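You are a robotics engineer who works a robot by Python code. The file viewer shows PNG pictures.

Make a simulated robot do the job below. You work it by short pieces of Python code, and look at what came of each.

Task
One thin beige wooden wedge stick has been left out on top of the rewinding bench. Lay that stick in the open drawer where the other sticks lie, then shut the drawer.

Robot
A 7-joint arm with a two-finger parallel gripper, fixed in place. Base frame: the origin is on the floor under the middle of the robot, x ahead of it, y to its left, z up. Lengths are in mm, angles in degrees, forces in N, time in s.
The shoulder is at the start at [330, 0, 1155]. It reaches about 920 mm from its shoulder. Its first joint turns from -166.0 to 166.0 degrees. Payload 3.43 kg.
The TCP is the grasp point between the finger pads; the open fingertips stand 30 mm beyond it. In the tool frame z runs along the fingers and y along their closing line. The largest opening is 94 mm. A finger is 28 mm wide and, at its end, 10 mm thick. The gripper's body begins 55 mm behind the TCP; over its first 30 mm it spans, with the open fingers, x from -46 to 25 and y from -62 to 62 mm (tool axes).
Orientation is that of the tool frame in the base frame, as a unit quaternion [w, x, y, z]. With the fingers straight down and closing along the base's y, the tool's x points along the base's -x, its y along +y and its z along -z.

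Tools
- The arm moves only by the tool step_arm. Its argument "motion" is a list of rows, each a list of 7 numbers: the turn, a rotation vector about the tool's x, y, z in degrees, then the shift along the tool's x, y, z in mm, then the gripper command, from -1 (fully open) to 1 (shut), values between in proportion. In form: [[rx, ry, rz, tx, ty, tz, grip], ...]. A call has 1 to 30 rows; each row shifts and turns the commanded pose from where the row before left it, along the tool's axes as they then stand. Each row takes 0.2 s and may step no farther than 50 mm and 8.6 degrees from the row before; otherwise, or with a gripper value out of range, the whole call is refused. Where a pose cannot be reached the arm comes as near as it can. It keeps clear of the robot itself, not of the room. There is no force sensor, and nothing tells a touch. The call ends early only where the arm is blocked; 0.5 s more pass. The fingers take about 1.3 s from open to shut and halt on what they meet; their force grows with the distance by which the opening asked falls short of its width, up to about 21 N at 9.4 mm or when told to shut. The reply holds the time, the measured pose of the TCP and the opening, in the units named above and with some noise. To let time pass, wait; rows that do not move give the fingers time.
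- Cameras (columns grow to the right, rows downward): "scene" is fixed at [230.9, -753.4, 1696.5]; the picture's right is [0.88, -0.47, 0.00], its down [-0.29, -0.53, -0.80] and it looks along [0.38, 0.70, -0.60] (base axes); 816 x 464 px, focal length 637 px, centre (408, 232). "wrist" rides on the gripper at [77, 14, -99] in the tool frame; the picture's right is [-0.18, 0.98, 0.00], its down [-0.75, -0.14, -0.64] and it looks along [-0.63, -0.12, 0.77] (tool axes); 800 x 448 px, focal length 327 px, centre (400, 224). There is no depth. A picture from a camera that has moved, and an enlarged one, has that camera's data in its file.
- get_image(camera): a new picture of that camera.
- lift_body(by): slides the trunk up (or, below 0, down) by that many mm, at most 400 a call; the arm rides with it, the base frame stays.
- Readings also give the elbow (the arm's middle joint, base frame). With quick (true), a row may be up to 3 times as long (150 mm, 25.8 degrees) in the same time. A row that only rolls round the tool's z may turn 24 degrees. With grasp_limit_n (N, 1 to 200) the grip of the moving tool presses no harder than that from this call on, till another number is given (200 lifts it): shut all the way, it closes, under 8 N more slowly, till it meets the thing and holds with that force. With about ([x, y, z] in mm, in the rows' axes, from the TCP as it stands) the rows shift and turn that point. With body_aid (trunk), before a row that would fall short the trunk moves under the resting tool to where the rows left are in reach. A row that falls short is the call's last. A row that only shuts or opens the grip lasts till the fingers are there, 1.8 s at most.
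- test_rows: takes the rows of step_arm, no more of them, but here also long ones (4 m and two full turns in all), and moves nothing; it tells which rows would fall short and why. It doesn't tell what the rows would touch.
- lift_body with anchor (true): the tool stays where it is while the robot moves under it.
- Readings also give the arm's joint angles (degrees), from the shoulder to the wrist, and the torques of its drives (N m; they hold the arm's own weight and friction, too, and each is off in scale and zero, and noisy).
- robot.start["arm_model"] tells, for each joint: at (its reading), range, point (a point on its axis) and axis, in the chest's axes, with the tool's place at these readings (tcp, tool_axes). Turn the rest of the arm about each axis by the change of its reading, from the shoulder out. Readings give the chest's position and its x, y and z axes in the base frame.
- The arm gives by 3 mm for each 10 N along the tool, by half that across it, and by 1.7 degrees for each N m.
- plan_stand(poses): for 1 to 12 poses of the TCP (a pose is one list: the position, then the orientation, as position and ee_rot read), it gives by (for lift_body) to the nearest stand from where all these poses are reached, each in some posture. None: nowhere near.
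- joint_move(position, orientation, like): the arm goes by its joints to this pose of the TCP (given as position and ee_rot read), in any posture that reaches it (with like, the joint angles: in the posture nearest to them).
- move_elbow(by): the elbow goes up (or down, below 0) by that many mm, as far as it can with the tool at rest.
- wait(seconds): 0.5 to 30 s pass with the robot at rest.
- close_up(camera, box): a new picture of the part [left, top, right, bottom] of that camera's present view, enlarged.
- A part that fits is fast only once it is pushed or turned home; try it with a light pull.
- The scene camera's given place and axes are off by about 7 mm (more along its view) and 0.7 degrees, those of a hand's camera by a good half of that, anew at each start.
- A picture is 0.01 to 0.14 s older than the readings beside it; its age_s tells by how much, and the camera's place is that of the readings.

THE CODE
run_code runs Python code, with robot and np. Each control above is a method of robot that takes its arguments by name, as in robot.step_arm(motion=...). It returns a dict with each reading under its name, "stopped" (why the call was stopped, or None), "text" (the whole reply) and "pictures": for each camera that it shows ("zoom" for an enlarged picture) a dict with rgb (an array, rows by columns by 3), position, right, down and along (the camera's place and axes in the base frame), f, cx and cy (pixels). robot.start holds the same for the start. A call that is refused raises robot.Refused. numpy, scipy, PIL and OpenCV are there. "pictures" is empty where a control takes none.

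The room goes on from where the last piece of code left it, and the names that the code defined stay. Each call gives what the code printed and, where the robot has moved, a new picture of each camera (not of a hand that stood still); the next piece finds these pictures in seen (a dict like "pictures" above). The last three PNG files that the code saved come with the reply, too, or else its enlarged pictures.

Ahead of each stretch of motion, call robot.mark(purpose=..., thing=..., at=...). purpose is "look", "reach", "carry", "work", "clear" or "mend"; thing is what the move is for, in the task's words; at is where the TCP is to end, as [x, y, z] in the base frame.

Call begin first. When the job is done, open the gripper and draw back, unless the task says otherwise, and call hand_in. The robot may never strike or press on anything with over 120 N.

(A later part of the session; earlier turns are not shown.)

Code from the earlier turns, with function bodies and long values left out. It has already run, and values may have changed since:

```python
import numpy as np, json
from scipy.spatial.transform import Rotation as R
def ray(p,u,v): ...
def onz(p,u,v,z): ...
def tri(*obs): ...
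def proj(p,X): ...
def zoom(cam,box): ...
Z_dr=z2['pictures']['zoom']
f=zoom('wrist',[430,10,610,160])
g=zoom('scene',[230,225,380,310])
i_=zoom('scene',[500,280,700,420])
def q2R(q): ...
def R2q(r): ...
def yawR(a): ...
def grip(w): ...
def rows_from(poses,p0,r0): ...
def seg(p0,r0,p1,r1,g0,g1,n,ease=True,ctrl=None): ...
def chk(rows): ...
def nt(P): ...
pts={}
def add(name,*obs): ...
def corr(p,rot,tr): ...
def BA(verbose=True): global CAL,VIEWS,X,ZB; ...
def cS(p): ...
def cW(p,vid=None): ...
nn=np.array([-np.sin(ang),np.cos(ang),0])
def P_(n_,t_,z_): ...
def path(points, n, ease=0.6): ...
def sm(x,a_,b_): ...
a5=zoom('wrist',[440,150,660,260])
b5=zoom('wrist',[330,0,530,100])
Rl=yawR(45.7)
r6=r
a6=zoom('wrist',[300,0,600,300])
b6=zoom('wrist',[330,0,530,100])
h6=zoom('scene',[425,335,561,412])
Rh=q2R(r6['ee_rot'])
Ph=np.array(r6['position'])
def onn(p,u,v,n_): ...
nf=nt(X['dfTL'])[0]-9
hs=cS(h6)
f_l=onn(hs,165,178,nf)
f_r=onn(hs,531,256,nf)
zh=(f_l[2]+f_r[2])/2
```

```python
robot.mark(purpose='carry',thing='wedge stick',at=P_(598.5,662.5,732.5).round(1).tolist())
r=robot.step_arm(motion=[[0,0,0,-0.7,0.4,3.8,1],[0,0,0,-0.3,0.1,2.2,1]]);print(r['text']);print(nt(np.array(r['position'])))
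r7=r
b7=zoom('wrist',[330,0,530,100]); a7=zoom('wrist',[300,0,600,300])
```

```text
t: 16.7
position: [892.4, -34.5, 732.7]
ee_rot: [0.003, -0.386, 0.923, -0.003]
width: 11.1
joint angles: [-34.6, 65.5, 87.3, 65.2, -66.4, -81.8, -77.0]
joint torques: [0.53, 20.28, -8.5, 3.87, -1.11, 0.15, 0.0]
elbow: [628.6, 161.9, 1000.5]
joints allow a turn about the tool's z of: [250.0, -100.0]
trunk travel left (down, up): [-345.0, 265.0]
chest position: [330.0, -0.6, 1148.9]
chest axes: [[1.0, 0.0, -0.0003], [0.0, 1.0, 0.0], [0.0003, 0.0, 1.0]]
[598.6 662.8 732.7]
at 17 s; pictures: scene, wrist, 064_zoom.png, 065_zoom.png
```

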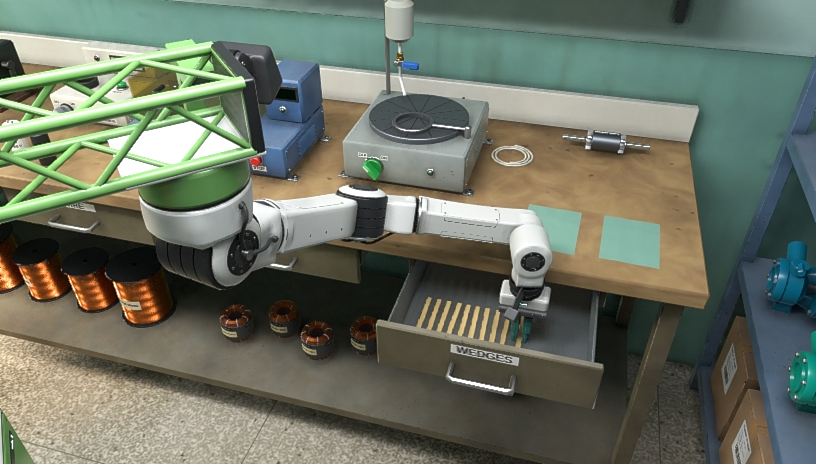

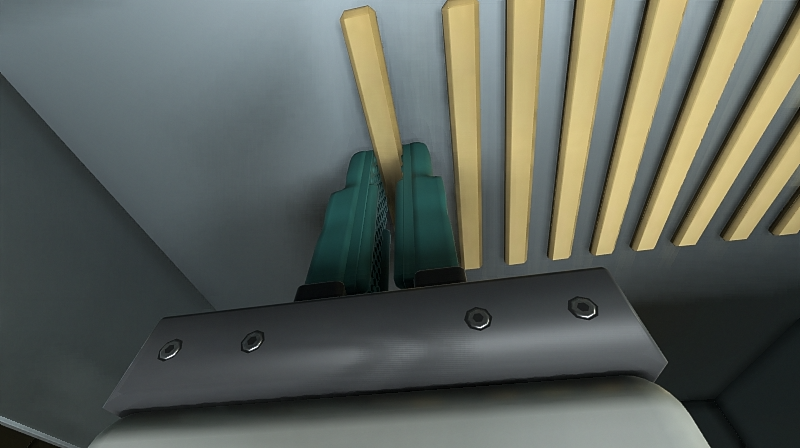

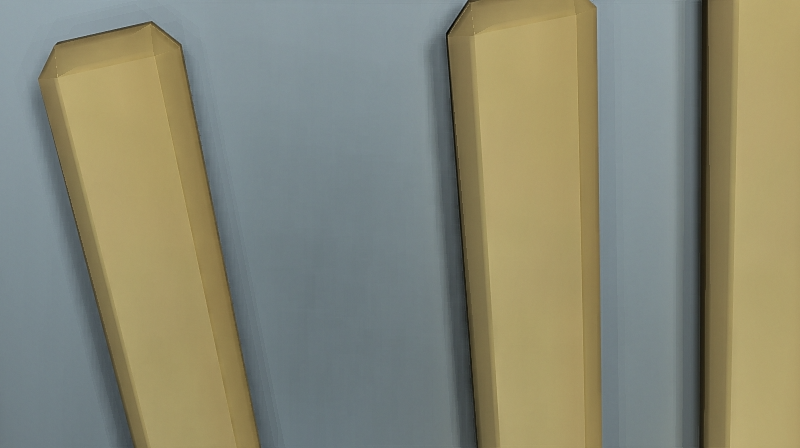

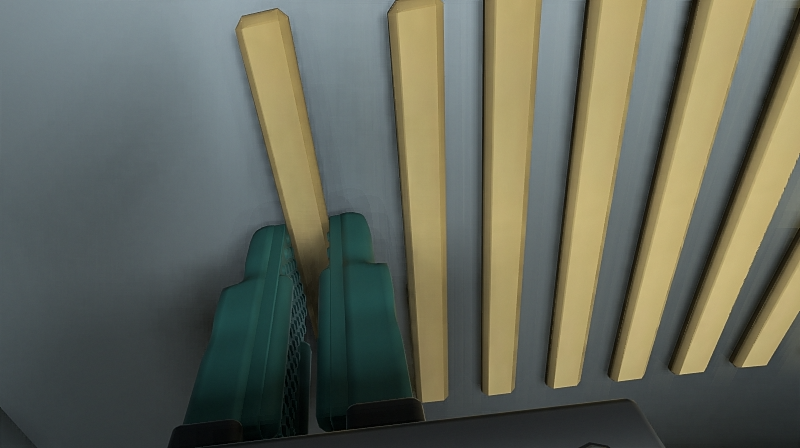

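```python
u7=cW(b7)
wn=np.linalg.norm(onz(u7,446,35,704)-onz(u7,597,7,704));wo=np.linalg.norm(onz(u7,39,79,704)-onz(u7,182,44,704));print(wn,wo,'gap',(wo/wn-1)*127)
def tiltR(a_): return yawR(45.7)*R.from_euler('y',-a_,degrees=True)
print(nt(tiltR(25).apply([0,0,1])*100),nt(tiltR(25).apply([1,0,0])*100))
Pl=P_(598.5,662.5,732.8)
Pp=P_(378,607,741)
C,sv=path([Pl,P_(598,662.5,850),P_(560,655,930),P_(370,610,930),P_(355,607,830),Pp],20)
poses=[(P,tiltR(25*sm(u,0.2,0.85)),grip(21)) for P,u in zip(C,sv)]
for P,Rr,_g in poses:
    print(nt(P),'tip front',nt(P+Rr.apply([-14,0,30])),'tip rear',nt(P+Rr.apply([14,0,30])),'box',nt(P+Rr.apply([-46,0,-55])))
rows=rows_from(poses,Pl,Rl);chk(rows)
push=seg(Pp,tiltR(25),P_(625,607,741),tiltR(25),0,0,8,ease=False)
print(robot.test_rows(motion=rows_from(poses+push,Pl,Rl))['text'])
```

```text
12.38015166707307 12.470452712410392 gap 0.9263402473768736
[ 42.3   0.  -90.6] [-90.6  -0.  -42.3]
[598.3 662.5 743.5] tip front [612.3 662.5 713.5] tip rear [584.3 662.5 713.5] box [644.3 662.5 798.5]
[597.6 662.3 757.8] tip front [611.6 662.3 727.8] tip rear [583.6 662.3 727.8] box [643.6 662.3 812.8]
[595.7 661.9 775.2] tip front [609.7 661.9 745.2] tip rear [581.7 661.9 745.2] box [641.7 661.9 830.2]
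[591.8 661.1 795.1] tip front [605.8 661.1 765.1] tip rear [577.8 661.1 765.1] box [637.8 661.1 850.1]
[584.7 659.6 816.6] tip front [598.7 659.6 786.6] tip rear [570.7 659.6 786.6] box [630.7 659.6 871.6]
[573.2 657.  838.2] tip front [587.8 657.  808.5] tip rear [559.8 657.  807.9] box [618.1 657.  894.1]
[556.5 653.3 858. ] tip front [572.1 653.3 828.8] tip rear [544.1 653.3 827.3] box [599.6 653.3 915.4]
[534.9 648.4 874.1] tip front [551.7 648.4 845.5] tip rear [523.8 648.4 842.9] box [575.5 648.4 933.2]
[509.6 642.5 884.9] tip front [527.7 642.5 857.2] tip rear [500.  642.5 853.2] box [547.2 642.5 945.9]
[482.2 636.2 889.7] tip front [501.8 636.2 863. ] tip rear [474.3 636.2 857.5] box [516.5 636.2 952.6]
[454.4 629.7 888.2] tip front [475.4 629.7 862.6] tip rear [448.3 629.7 855.6] box [485.3 629.7 952.9]
[428.1 623.4 880.3] tip front [450.4 623.4 855.8] tip rear [423.7 623.4 847.4] box [455.6 623.4 946.5]
[405.3 617.8 866.2] tip front [428.8 617.8 842.8] tip rear [402.5 617.8 833.2] box [429.7 617.8 933.6]
[388.1 613.4 847.1] tip front [412.4 613.4 824.6] tip rear [386.5 613.4 814. ] box [409.8 613.4 915.4]
[377.3 610.3 825.2] tip front [402.3 610.3 803.5] tip rear [376.7 610.3 792.1] box [396.9 610.3 894.2]
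[372.3 608.5 803.2] tip front [397.7 608.5 781.9] tip rear [372.3 608.5 770.1] box [390.8 608.5 872.5]
[371.5 607.5 783. ] tip front [396.9 607.5 761.7] tip rear [371.5 607.5 749.9] box [390.  607.5 852.3]
[373.  607.1 765.6] tip front [398.4 607.1 744.3] tip rear [373.  607.1 732.5] box [391.5 607.1 834.8]
[375.5 607.  751.5] tip front [400.9 607.  730.2] tip rear [375.5 607.  718.4] box [394.  607.  820.7]
[378. 607. 741.] tip front [403.4 607.  719.7] tip rear [378.  607.  707.9] box [396.4 607.  810.3]
n 20 max turn 3.11 max step 28.6
every row is in reach
at 17 s; pictures: scene, wrist
```

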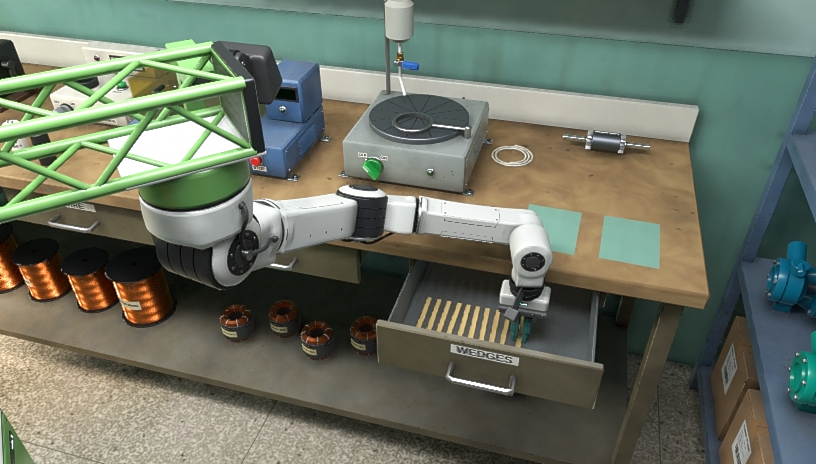

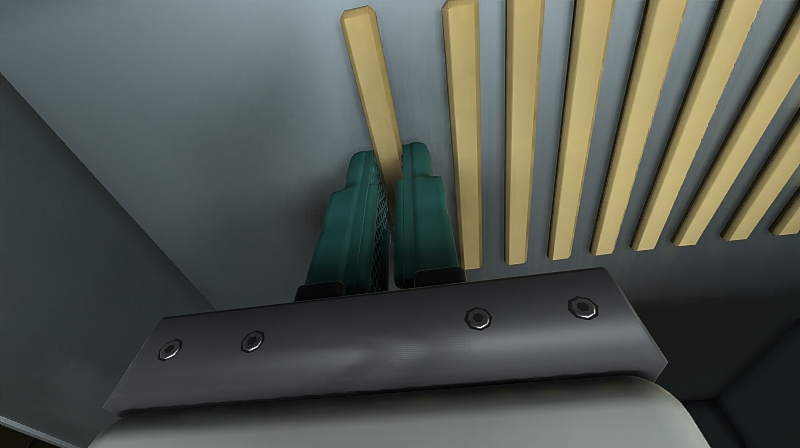

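```python
robot.mark(purpose='clear',thing='wedge stick',at=P_(598.5,662.5,732).round(1).tolist())
r=robot.step_arm(motion=[[0,0,0,0,0,0.8,1],[0,0,0,0,0,0,grip(21)]]);print(r['text'])
if r['width']>17 and r['stopped'] is None:
    Pl=P_(598.5,662.5,732.0)
    rows=rows_from(poses,Pl,Rl)
    robot.mark(purpose='reach',thing='drawer',at=Pp.round(1).tolist())
    r=robot.step_arm(motion=rows);print(r['text']);print(nt(np.array(r['position'])),nt(np.array(r['elbow'])))
    r8=r
```

```text
t: 17.6
position: [892.4, -35.3, 731.4]
ee_rot: [0.003, -0.391, 0.921, -0.003]
width: 21.3
joint angles: [-34.6, 65.4, 87.2, 65.1, -66.3, -81.7, -77.4]
joint torques: [0.32, 20.14, -8.63, 3.62, -1.22, 0.12, 0.05]
elbow: [628.6, 161.9, 1000.5]
joints allow a turn about the tool's z of: [250.0, -100.0]
trunk travel left (down, up): [-345.0, 265.0]
chest position: [330.0, -0.5, 1148.9]
chest axes: [[1.0, 0.0, -0.0002], [0.0, 1.0, -0.0001], [0.0002, 0.0001, 1.0]]
t: 22.1
position: [697.6, -152.2, 740.5]
ee_rot: [0.199, -0.38, 0.899, 0.082]
width: 21.3
joint angles: [-21.7, 73.7, 110.0, 107.4, -50.9, -95.2, -138.3]
joint torques: [0.77, 14.97, -8.79, 3.08, -0.77, -0.24, 0.08]
elbow: [670.2, 97.8, 1036.1]
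joints allow a turn about the tool's z of: [330.0, -60.0]
trunk travel left (down, up): [-345.0, 265.0]
chest position: [329.9, -0.6, 1149.3]
chest axes: [[1.0, 0.0, -0.0002], [0.0, 1.0, 0.0], [0.0002, 0.0, 1.0]]
[378.3 605.6 740.5] [ 538.1  411.4 1036.1]
at 22 s; pictures: scene, wrist
```

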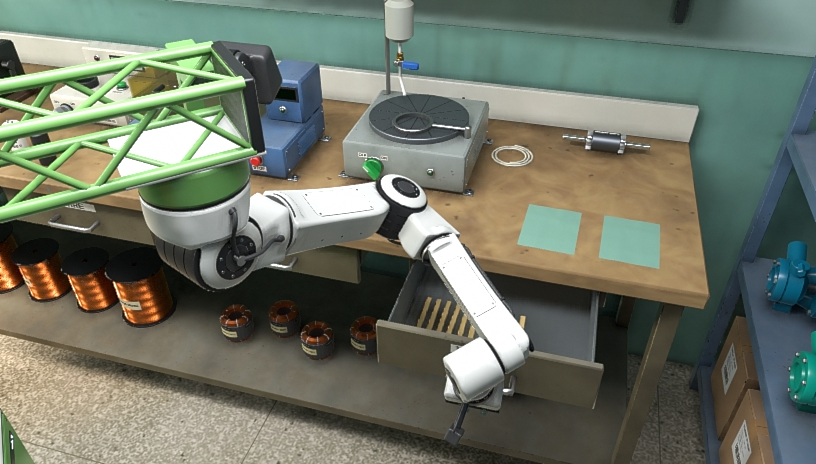

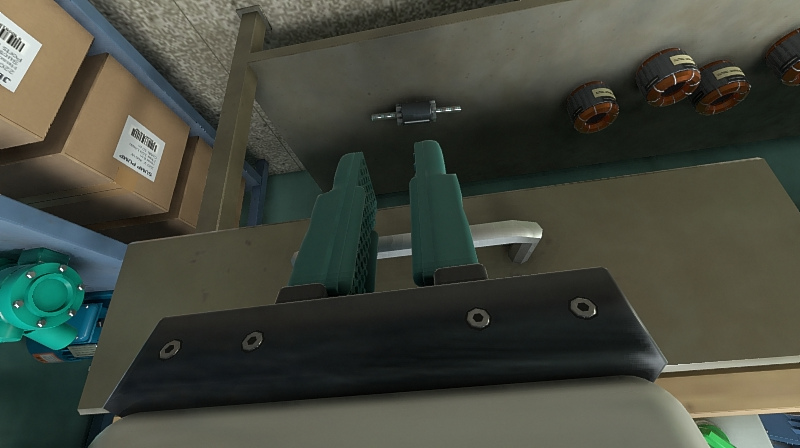

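```python
W8=seen['wrist']
c8=zoom('scene',[440,280,576,357]); a8=zoom('wrist',[370,190,570,300]); b8=zoom('wrist',[600,130,800,400])
```

```text
at 22 s; pictures: 072_zoom.png, 073_zoom.png, 074_zoom.png
```

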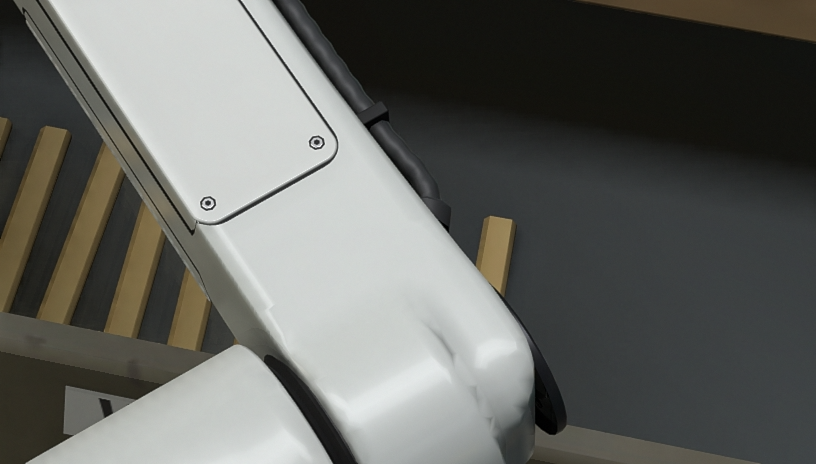

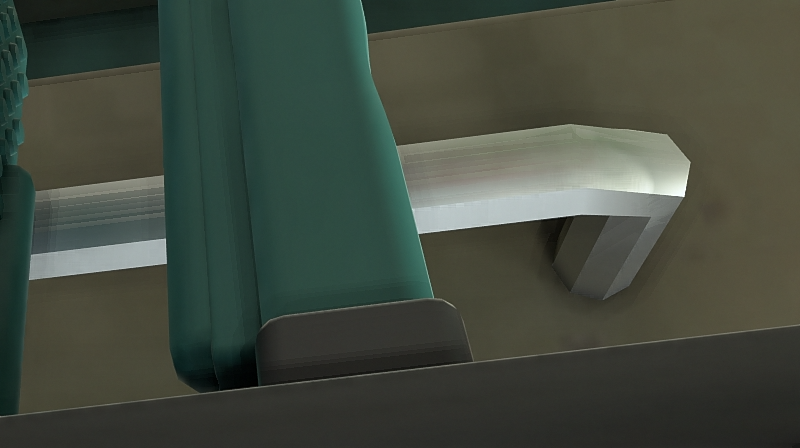

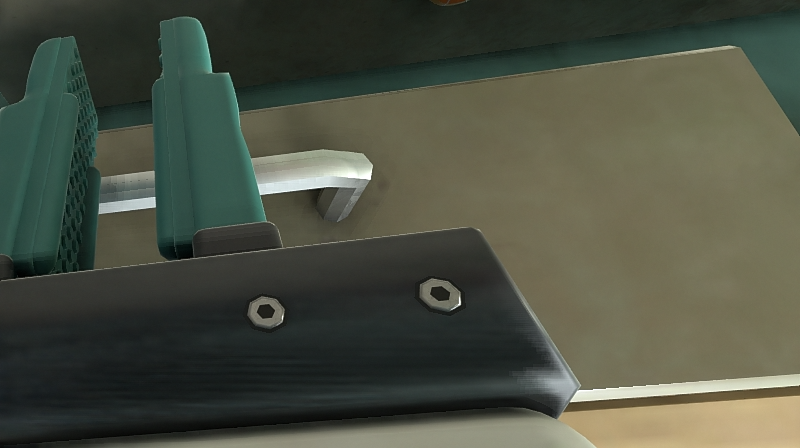

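```python
print('laid stick end',nt(onz(cS(c8),502,217,706)))
w=cW(a8)
bar,e_=tri((cS(h6),165,274),(w,575,170));print('bar left bend',nt(bar),e_)
ft,e_=tri((cS(h6),165,178),(w,590,268));print('foot',nt(ft),e_)
print('other foot',nt(X['oh']),'label',nt(X['ol']))
print('other bar',nt(onz(cS(g),300,235,nt(bar)[2])), 'foot at same z',nt(onz(cS(g),358,184,nt(ft)[2])))
print('other bar w',nt(onz(cW(f,'W0'),310,190,nt(bar)[2])))
Rh=q2R(r8['ee_rot']);Ph=np.array(r8['position'])
print('bar in tool',Rh.inv().apply(bar-Ph))
```

```text
laid stick end [661.8 664.8 706. ]
bar left bend [417.1 556.2 737.1] [0.4, 0.4]
foot [456.8 547.8 736.7] [0.2, 0.2]
other foot [685.8 114.5 733.1] label [686.1 119.7 766.3]
other bar [642.1 107.5 737.1] foot at same z [681.3 117.4 736.7]
other bar w [647.9  53.6 737.1]
bar in tool [-34.   49.4  19.2]
at 22 s; pictures: none, as the robot has not moved
```

```python
Pq=P_(615,607,740)
C,sv=path([Pp,Pq],16,ease=0.75)
rows=rows_from([(P,tiltR(25),grip(21)) for P in C],Pp,tiltR(25));chk(rows)
robot.mark(purpose='work',thing='drawer',at=P_(622,607,740).round(1).tolist())
r=robot.step_arm(motion=rows);print(r['text']);print(nt(np.array(r['position'])),nt(np.array(r['elbow'])))
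r9=r
a9=zoom('wrist',[370,170,570,280]); c9=zoom('scene',[330,220,630,390])
```

```text
n 16 max turn 0.0 max step 20.3
t: 25.7
position: [863.0, 15.2, 738.8]
ee_rot: [0.198, -0.379, 0.9, 0.082]
width: 21.1
joint angles: [-38.7, 80.4, 110.3, 87.1, -55.2, -74.4, -105.5]
joint torques: [-0.77, 21.7, -10.24, 0.71, 0.07, -0.39, -0.05]
elbow: [638.2, 198.6, 1073.5]
joints allow a turn about the tool's z of: [290.0, -120.0]
trunk travel left (down, up): [-345.0, 265.0]
chest position: [331.0, 0.4, 1148.2]
chest axes: [[1.0, 0.0, -0.0003], [0.0, 1.0, 0.0], [0.0003, 0.0, 1.0]]
[613.6 607.  738.8] [ 587.9  318.  1073.5]
at 26 s; pictures: scene, wrist, 076_zoom.png, 077_zoom.png
```

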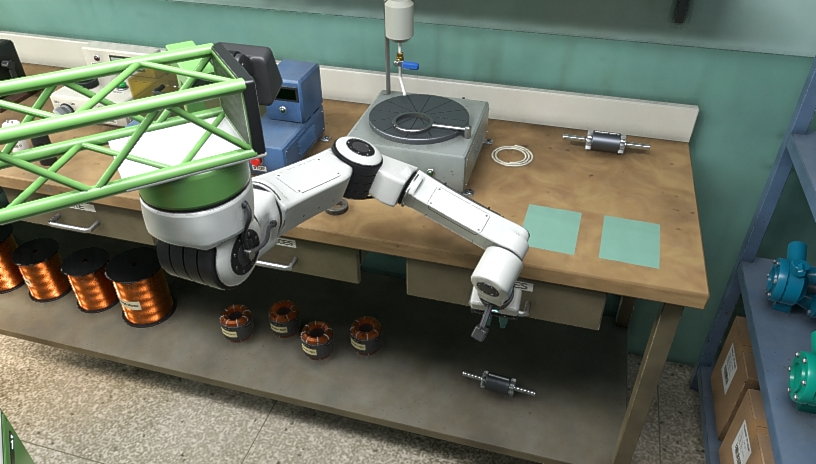

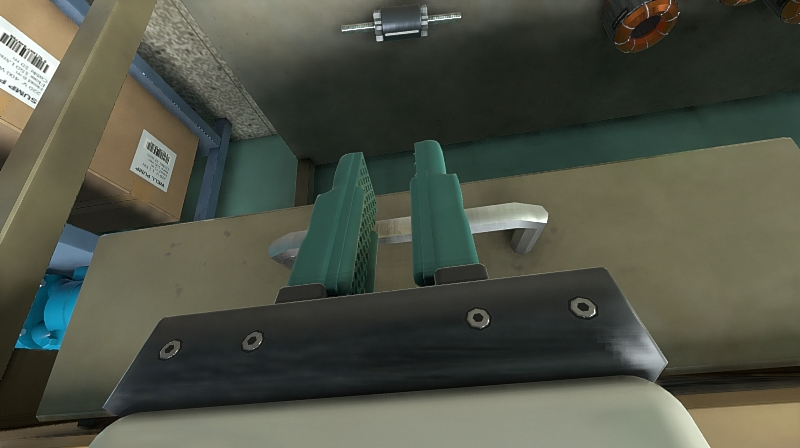

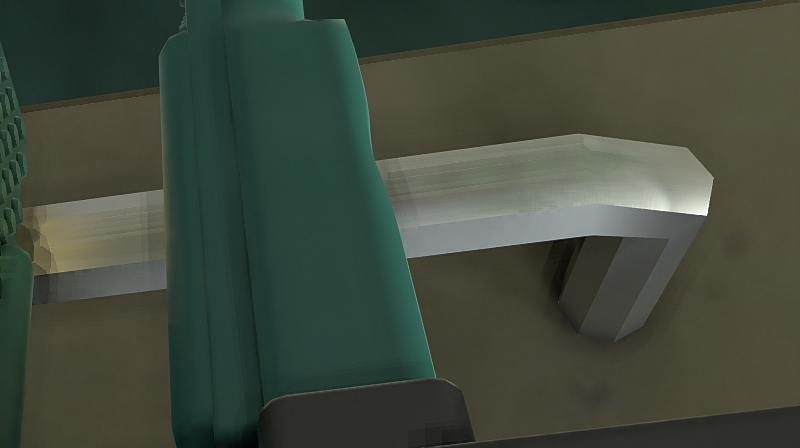

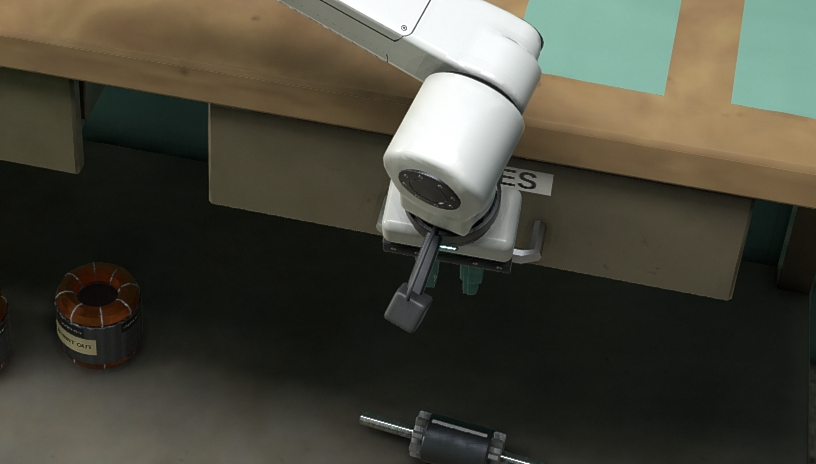

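```python
d9=zoom('scene',[320,240,456,317]); e9=zoom('scene',[510,270,646,347])
```

```text
at 26 s; pictures: 079_zoom.png, 080_zoom.png
```

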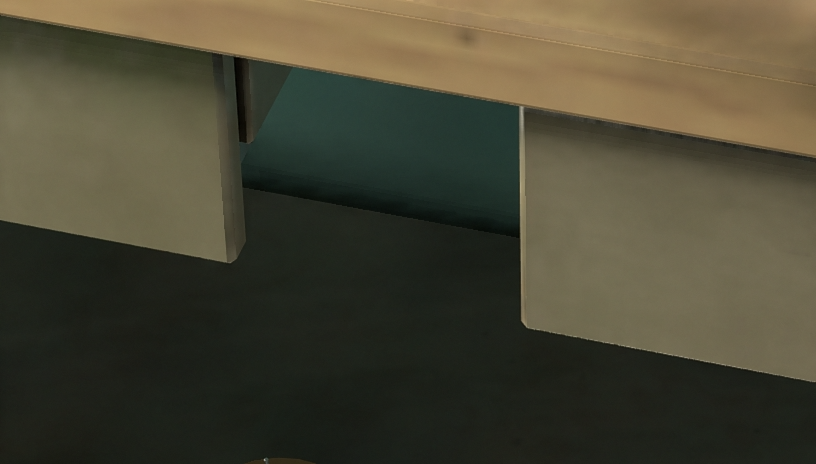

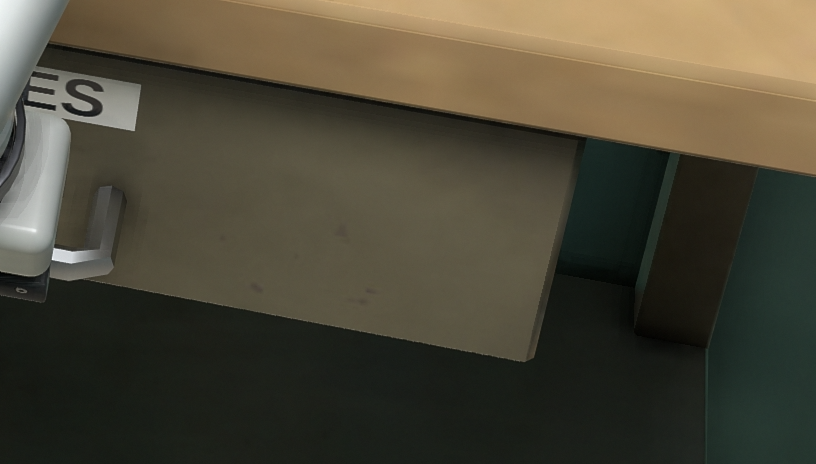

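```python
zb_=688
for p_,uvs in ((d9,[(0,220),(228,262),(528,328),(815,381)]),(e9,[(110,284),(524,361)]),(g,[(320,251),(696,319)])):
    print([nt(onz(cS(p_),u,v,zb_)) for u,v in uvs])
print('open',nt(onz(cS(i_),383,427,zb_)),nt(onz(cS(Z_dr),92,307,zb_)))
```

```text
[array([687.4, 172.2, 688. ]), array([687.4, 269.3, 688. ]), array([681.3, 394.8, 688. ]), array([681.3, 508.8, 688. ])]
[array([679.9, 674.8, 688. ]), array([679.6, 825.2, 688. ])]
[array([686.6,  90.9, 688. ]), array([687.4, 269.2, 688. ])]
open [461.3 824.  688. ] [464.9 392.8 688. ]
at 26 s; pictures: none, as the robot has not moved
```

```python
Pr=P_(624,607,740)
rows=rows_from([(P_(620.5,607,740),tiltR(25),grip(21)),(Pr,tiltR(25),grip(21))],Pq,tiltR(25))
robot.mark(purpose='work',thing='drawer',at=Pr.round(1).tolist())
r=robot.step_arm(motion=rows);print(r['text']);print(nt(np.array(r['position'])))
d10=zoom('scene',[320,240,456,317])
```

```text
t: 26.2
position: [866.4, 18.5, 739.2]
ee_rot: [0.197, -0.378, 0.901, 0.082]
width: 20.7
joint angles: [-39.0, 80.3, 110.1, 86.3, -55.5, -73.9, -104.3]
joint torques: [-3.87, 23.79, -10.42, -2.92, 1.72, -0.26, -0.04]
elbow: [635.7, 201.3, 1072.1]
joints allow a turn about the tool's z of: [290.0, -120.0]
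trunk travel left (down, up): [-350.0, 260.0]
chest position: [330.7, -0.0, 1148.3]
chest axes: [[1.0, -0.0005, -0.0001], [0.0005, 1.0, 0.0001], [0.0001, -0.0001, 1.0]]
[618.3 607.2 739.2]
at 26 s; pictures: scene, wrist, 082_zoom.png
```

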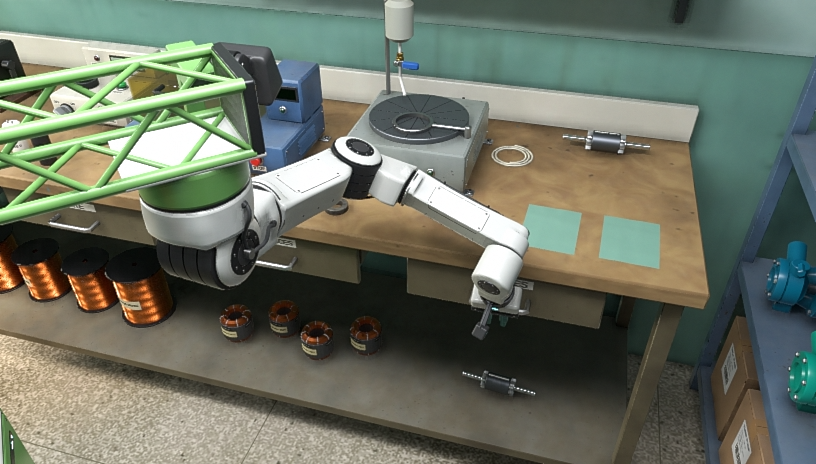

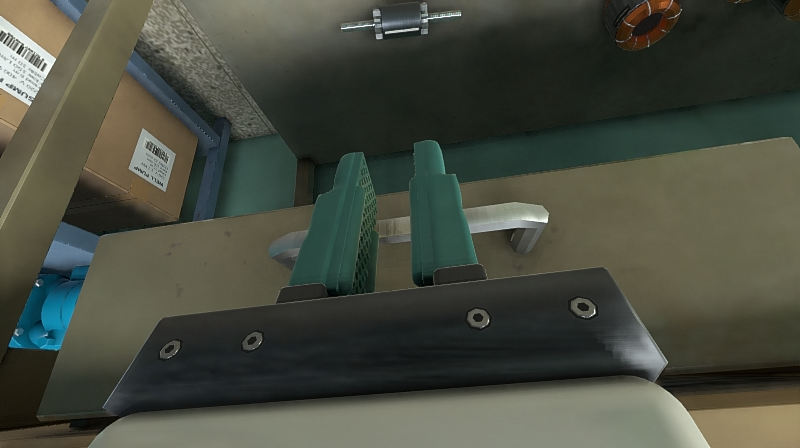

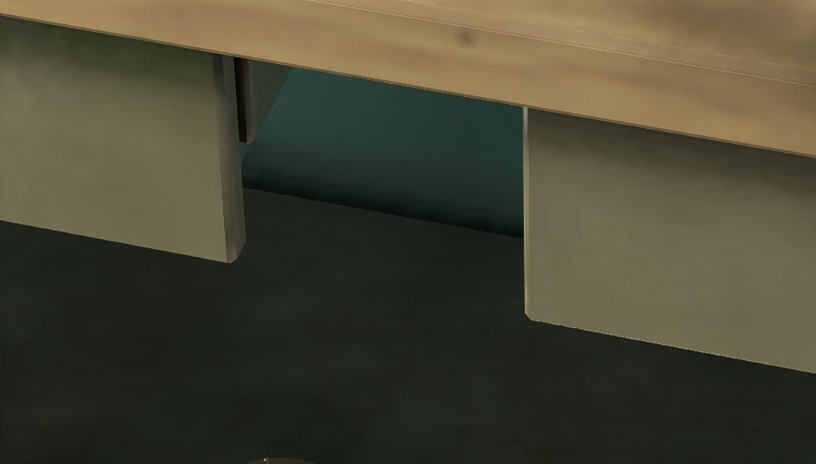

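```python
ed=[nt(onz(cS(d10),u,v,zb_)) for u,v in [(228,262),(532,320),(815,372)]];print(ed)
if abs(ed[0][0]-ed[1][0])<1.5:
    Pz=P_(500,607,800)
    C,sv=path([Pr,P_(560,607,742),Pz],8)
    rows=rows_from([(P,tiltR(25),grip(21+73*sm(u,0.1,0.8))) for P,u in zip(C,sv)],Pr,tiltR(25));chk(rows)
    robot.mark(purpose='clear',thing='drawer',at=Pz.round(1).tolist())
    r=robot.step_arm(motion=rows);print(r['text']);print(nt(np.array(r['position'])))
    d11=zoom('scene',[320,240,456,317]); o11=zoom('scene',[290,90,710,330])
```

```text
[array([687.4, 269.3, 688. ]), array([686.2, 395. , 688. ]), array([686.2, 507.8, 688. ])]
n 8 max turn 0.0 max step 22.6
t: 28.2
position: [784.3, -66.5, 799.9]
ee_rot: [0.202, -0.38, 0.899, 0.083]
width: 94.3
joint angles: [-34.3, 83.5, 106.5, 105.3, -57.2, -88.6, -122.0]
joint torques: [-0.02, 17.07, -9.19, 1.33, -0.73, -0.18, 0.08]
elbow: [651.2, 176.1, 1092.7]
joints allow a turn about the tool's z of: [310.0, -80.0]
trunk travel left (down, up): [-343.0, 267.0]
chest position: [330.9, 0.4, 1148.1]
chest axes: [[1.0, 0.0001, -0.0002], [-0.0001, 1.0, 0.0], [0.0002, 0.0, 1.0]]
[500.2 607.8 799.9]
at 28 s; pictures: scene, wrist, 085_zoom.png, 086_zoom.png
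```

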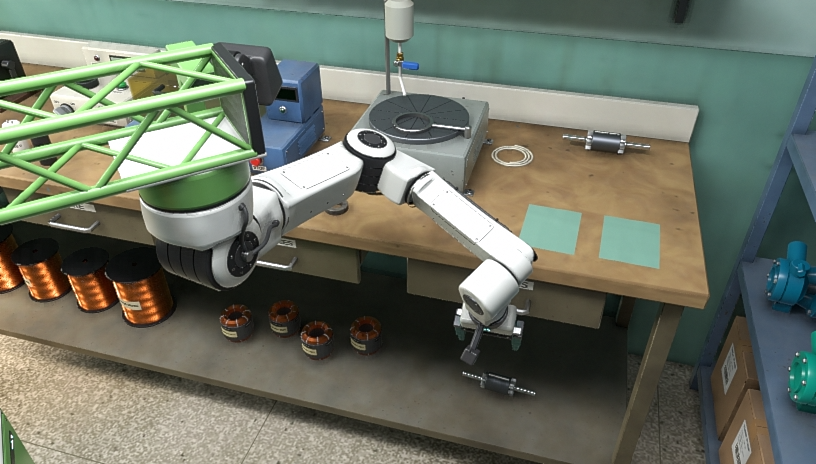

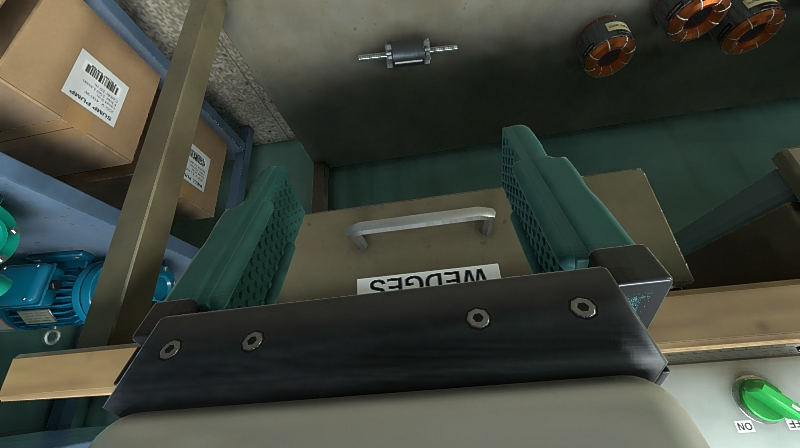

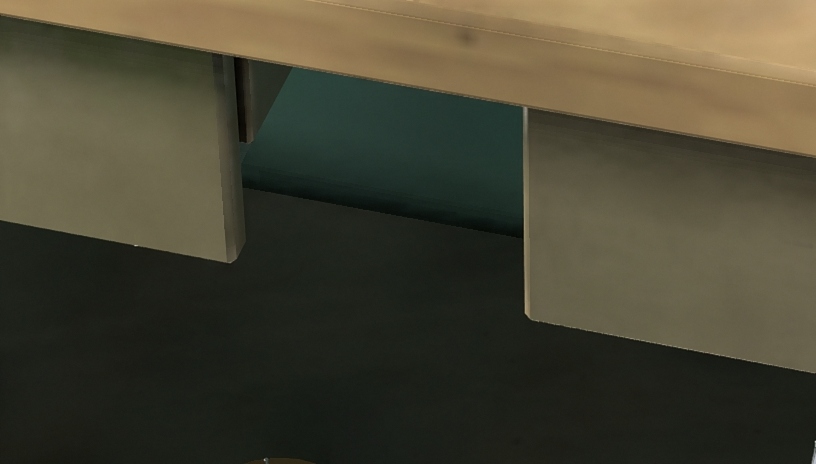

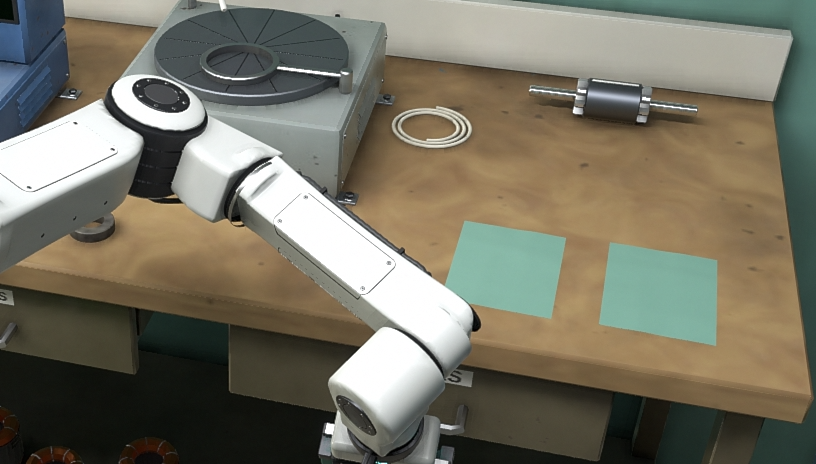

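Request:
hand_in()

```text
Handed in.
```

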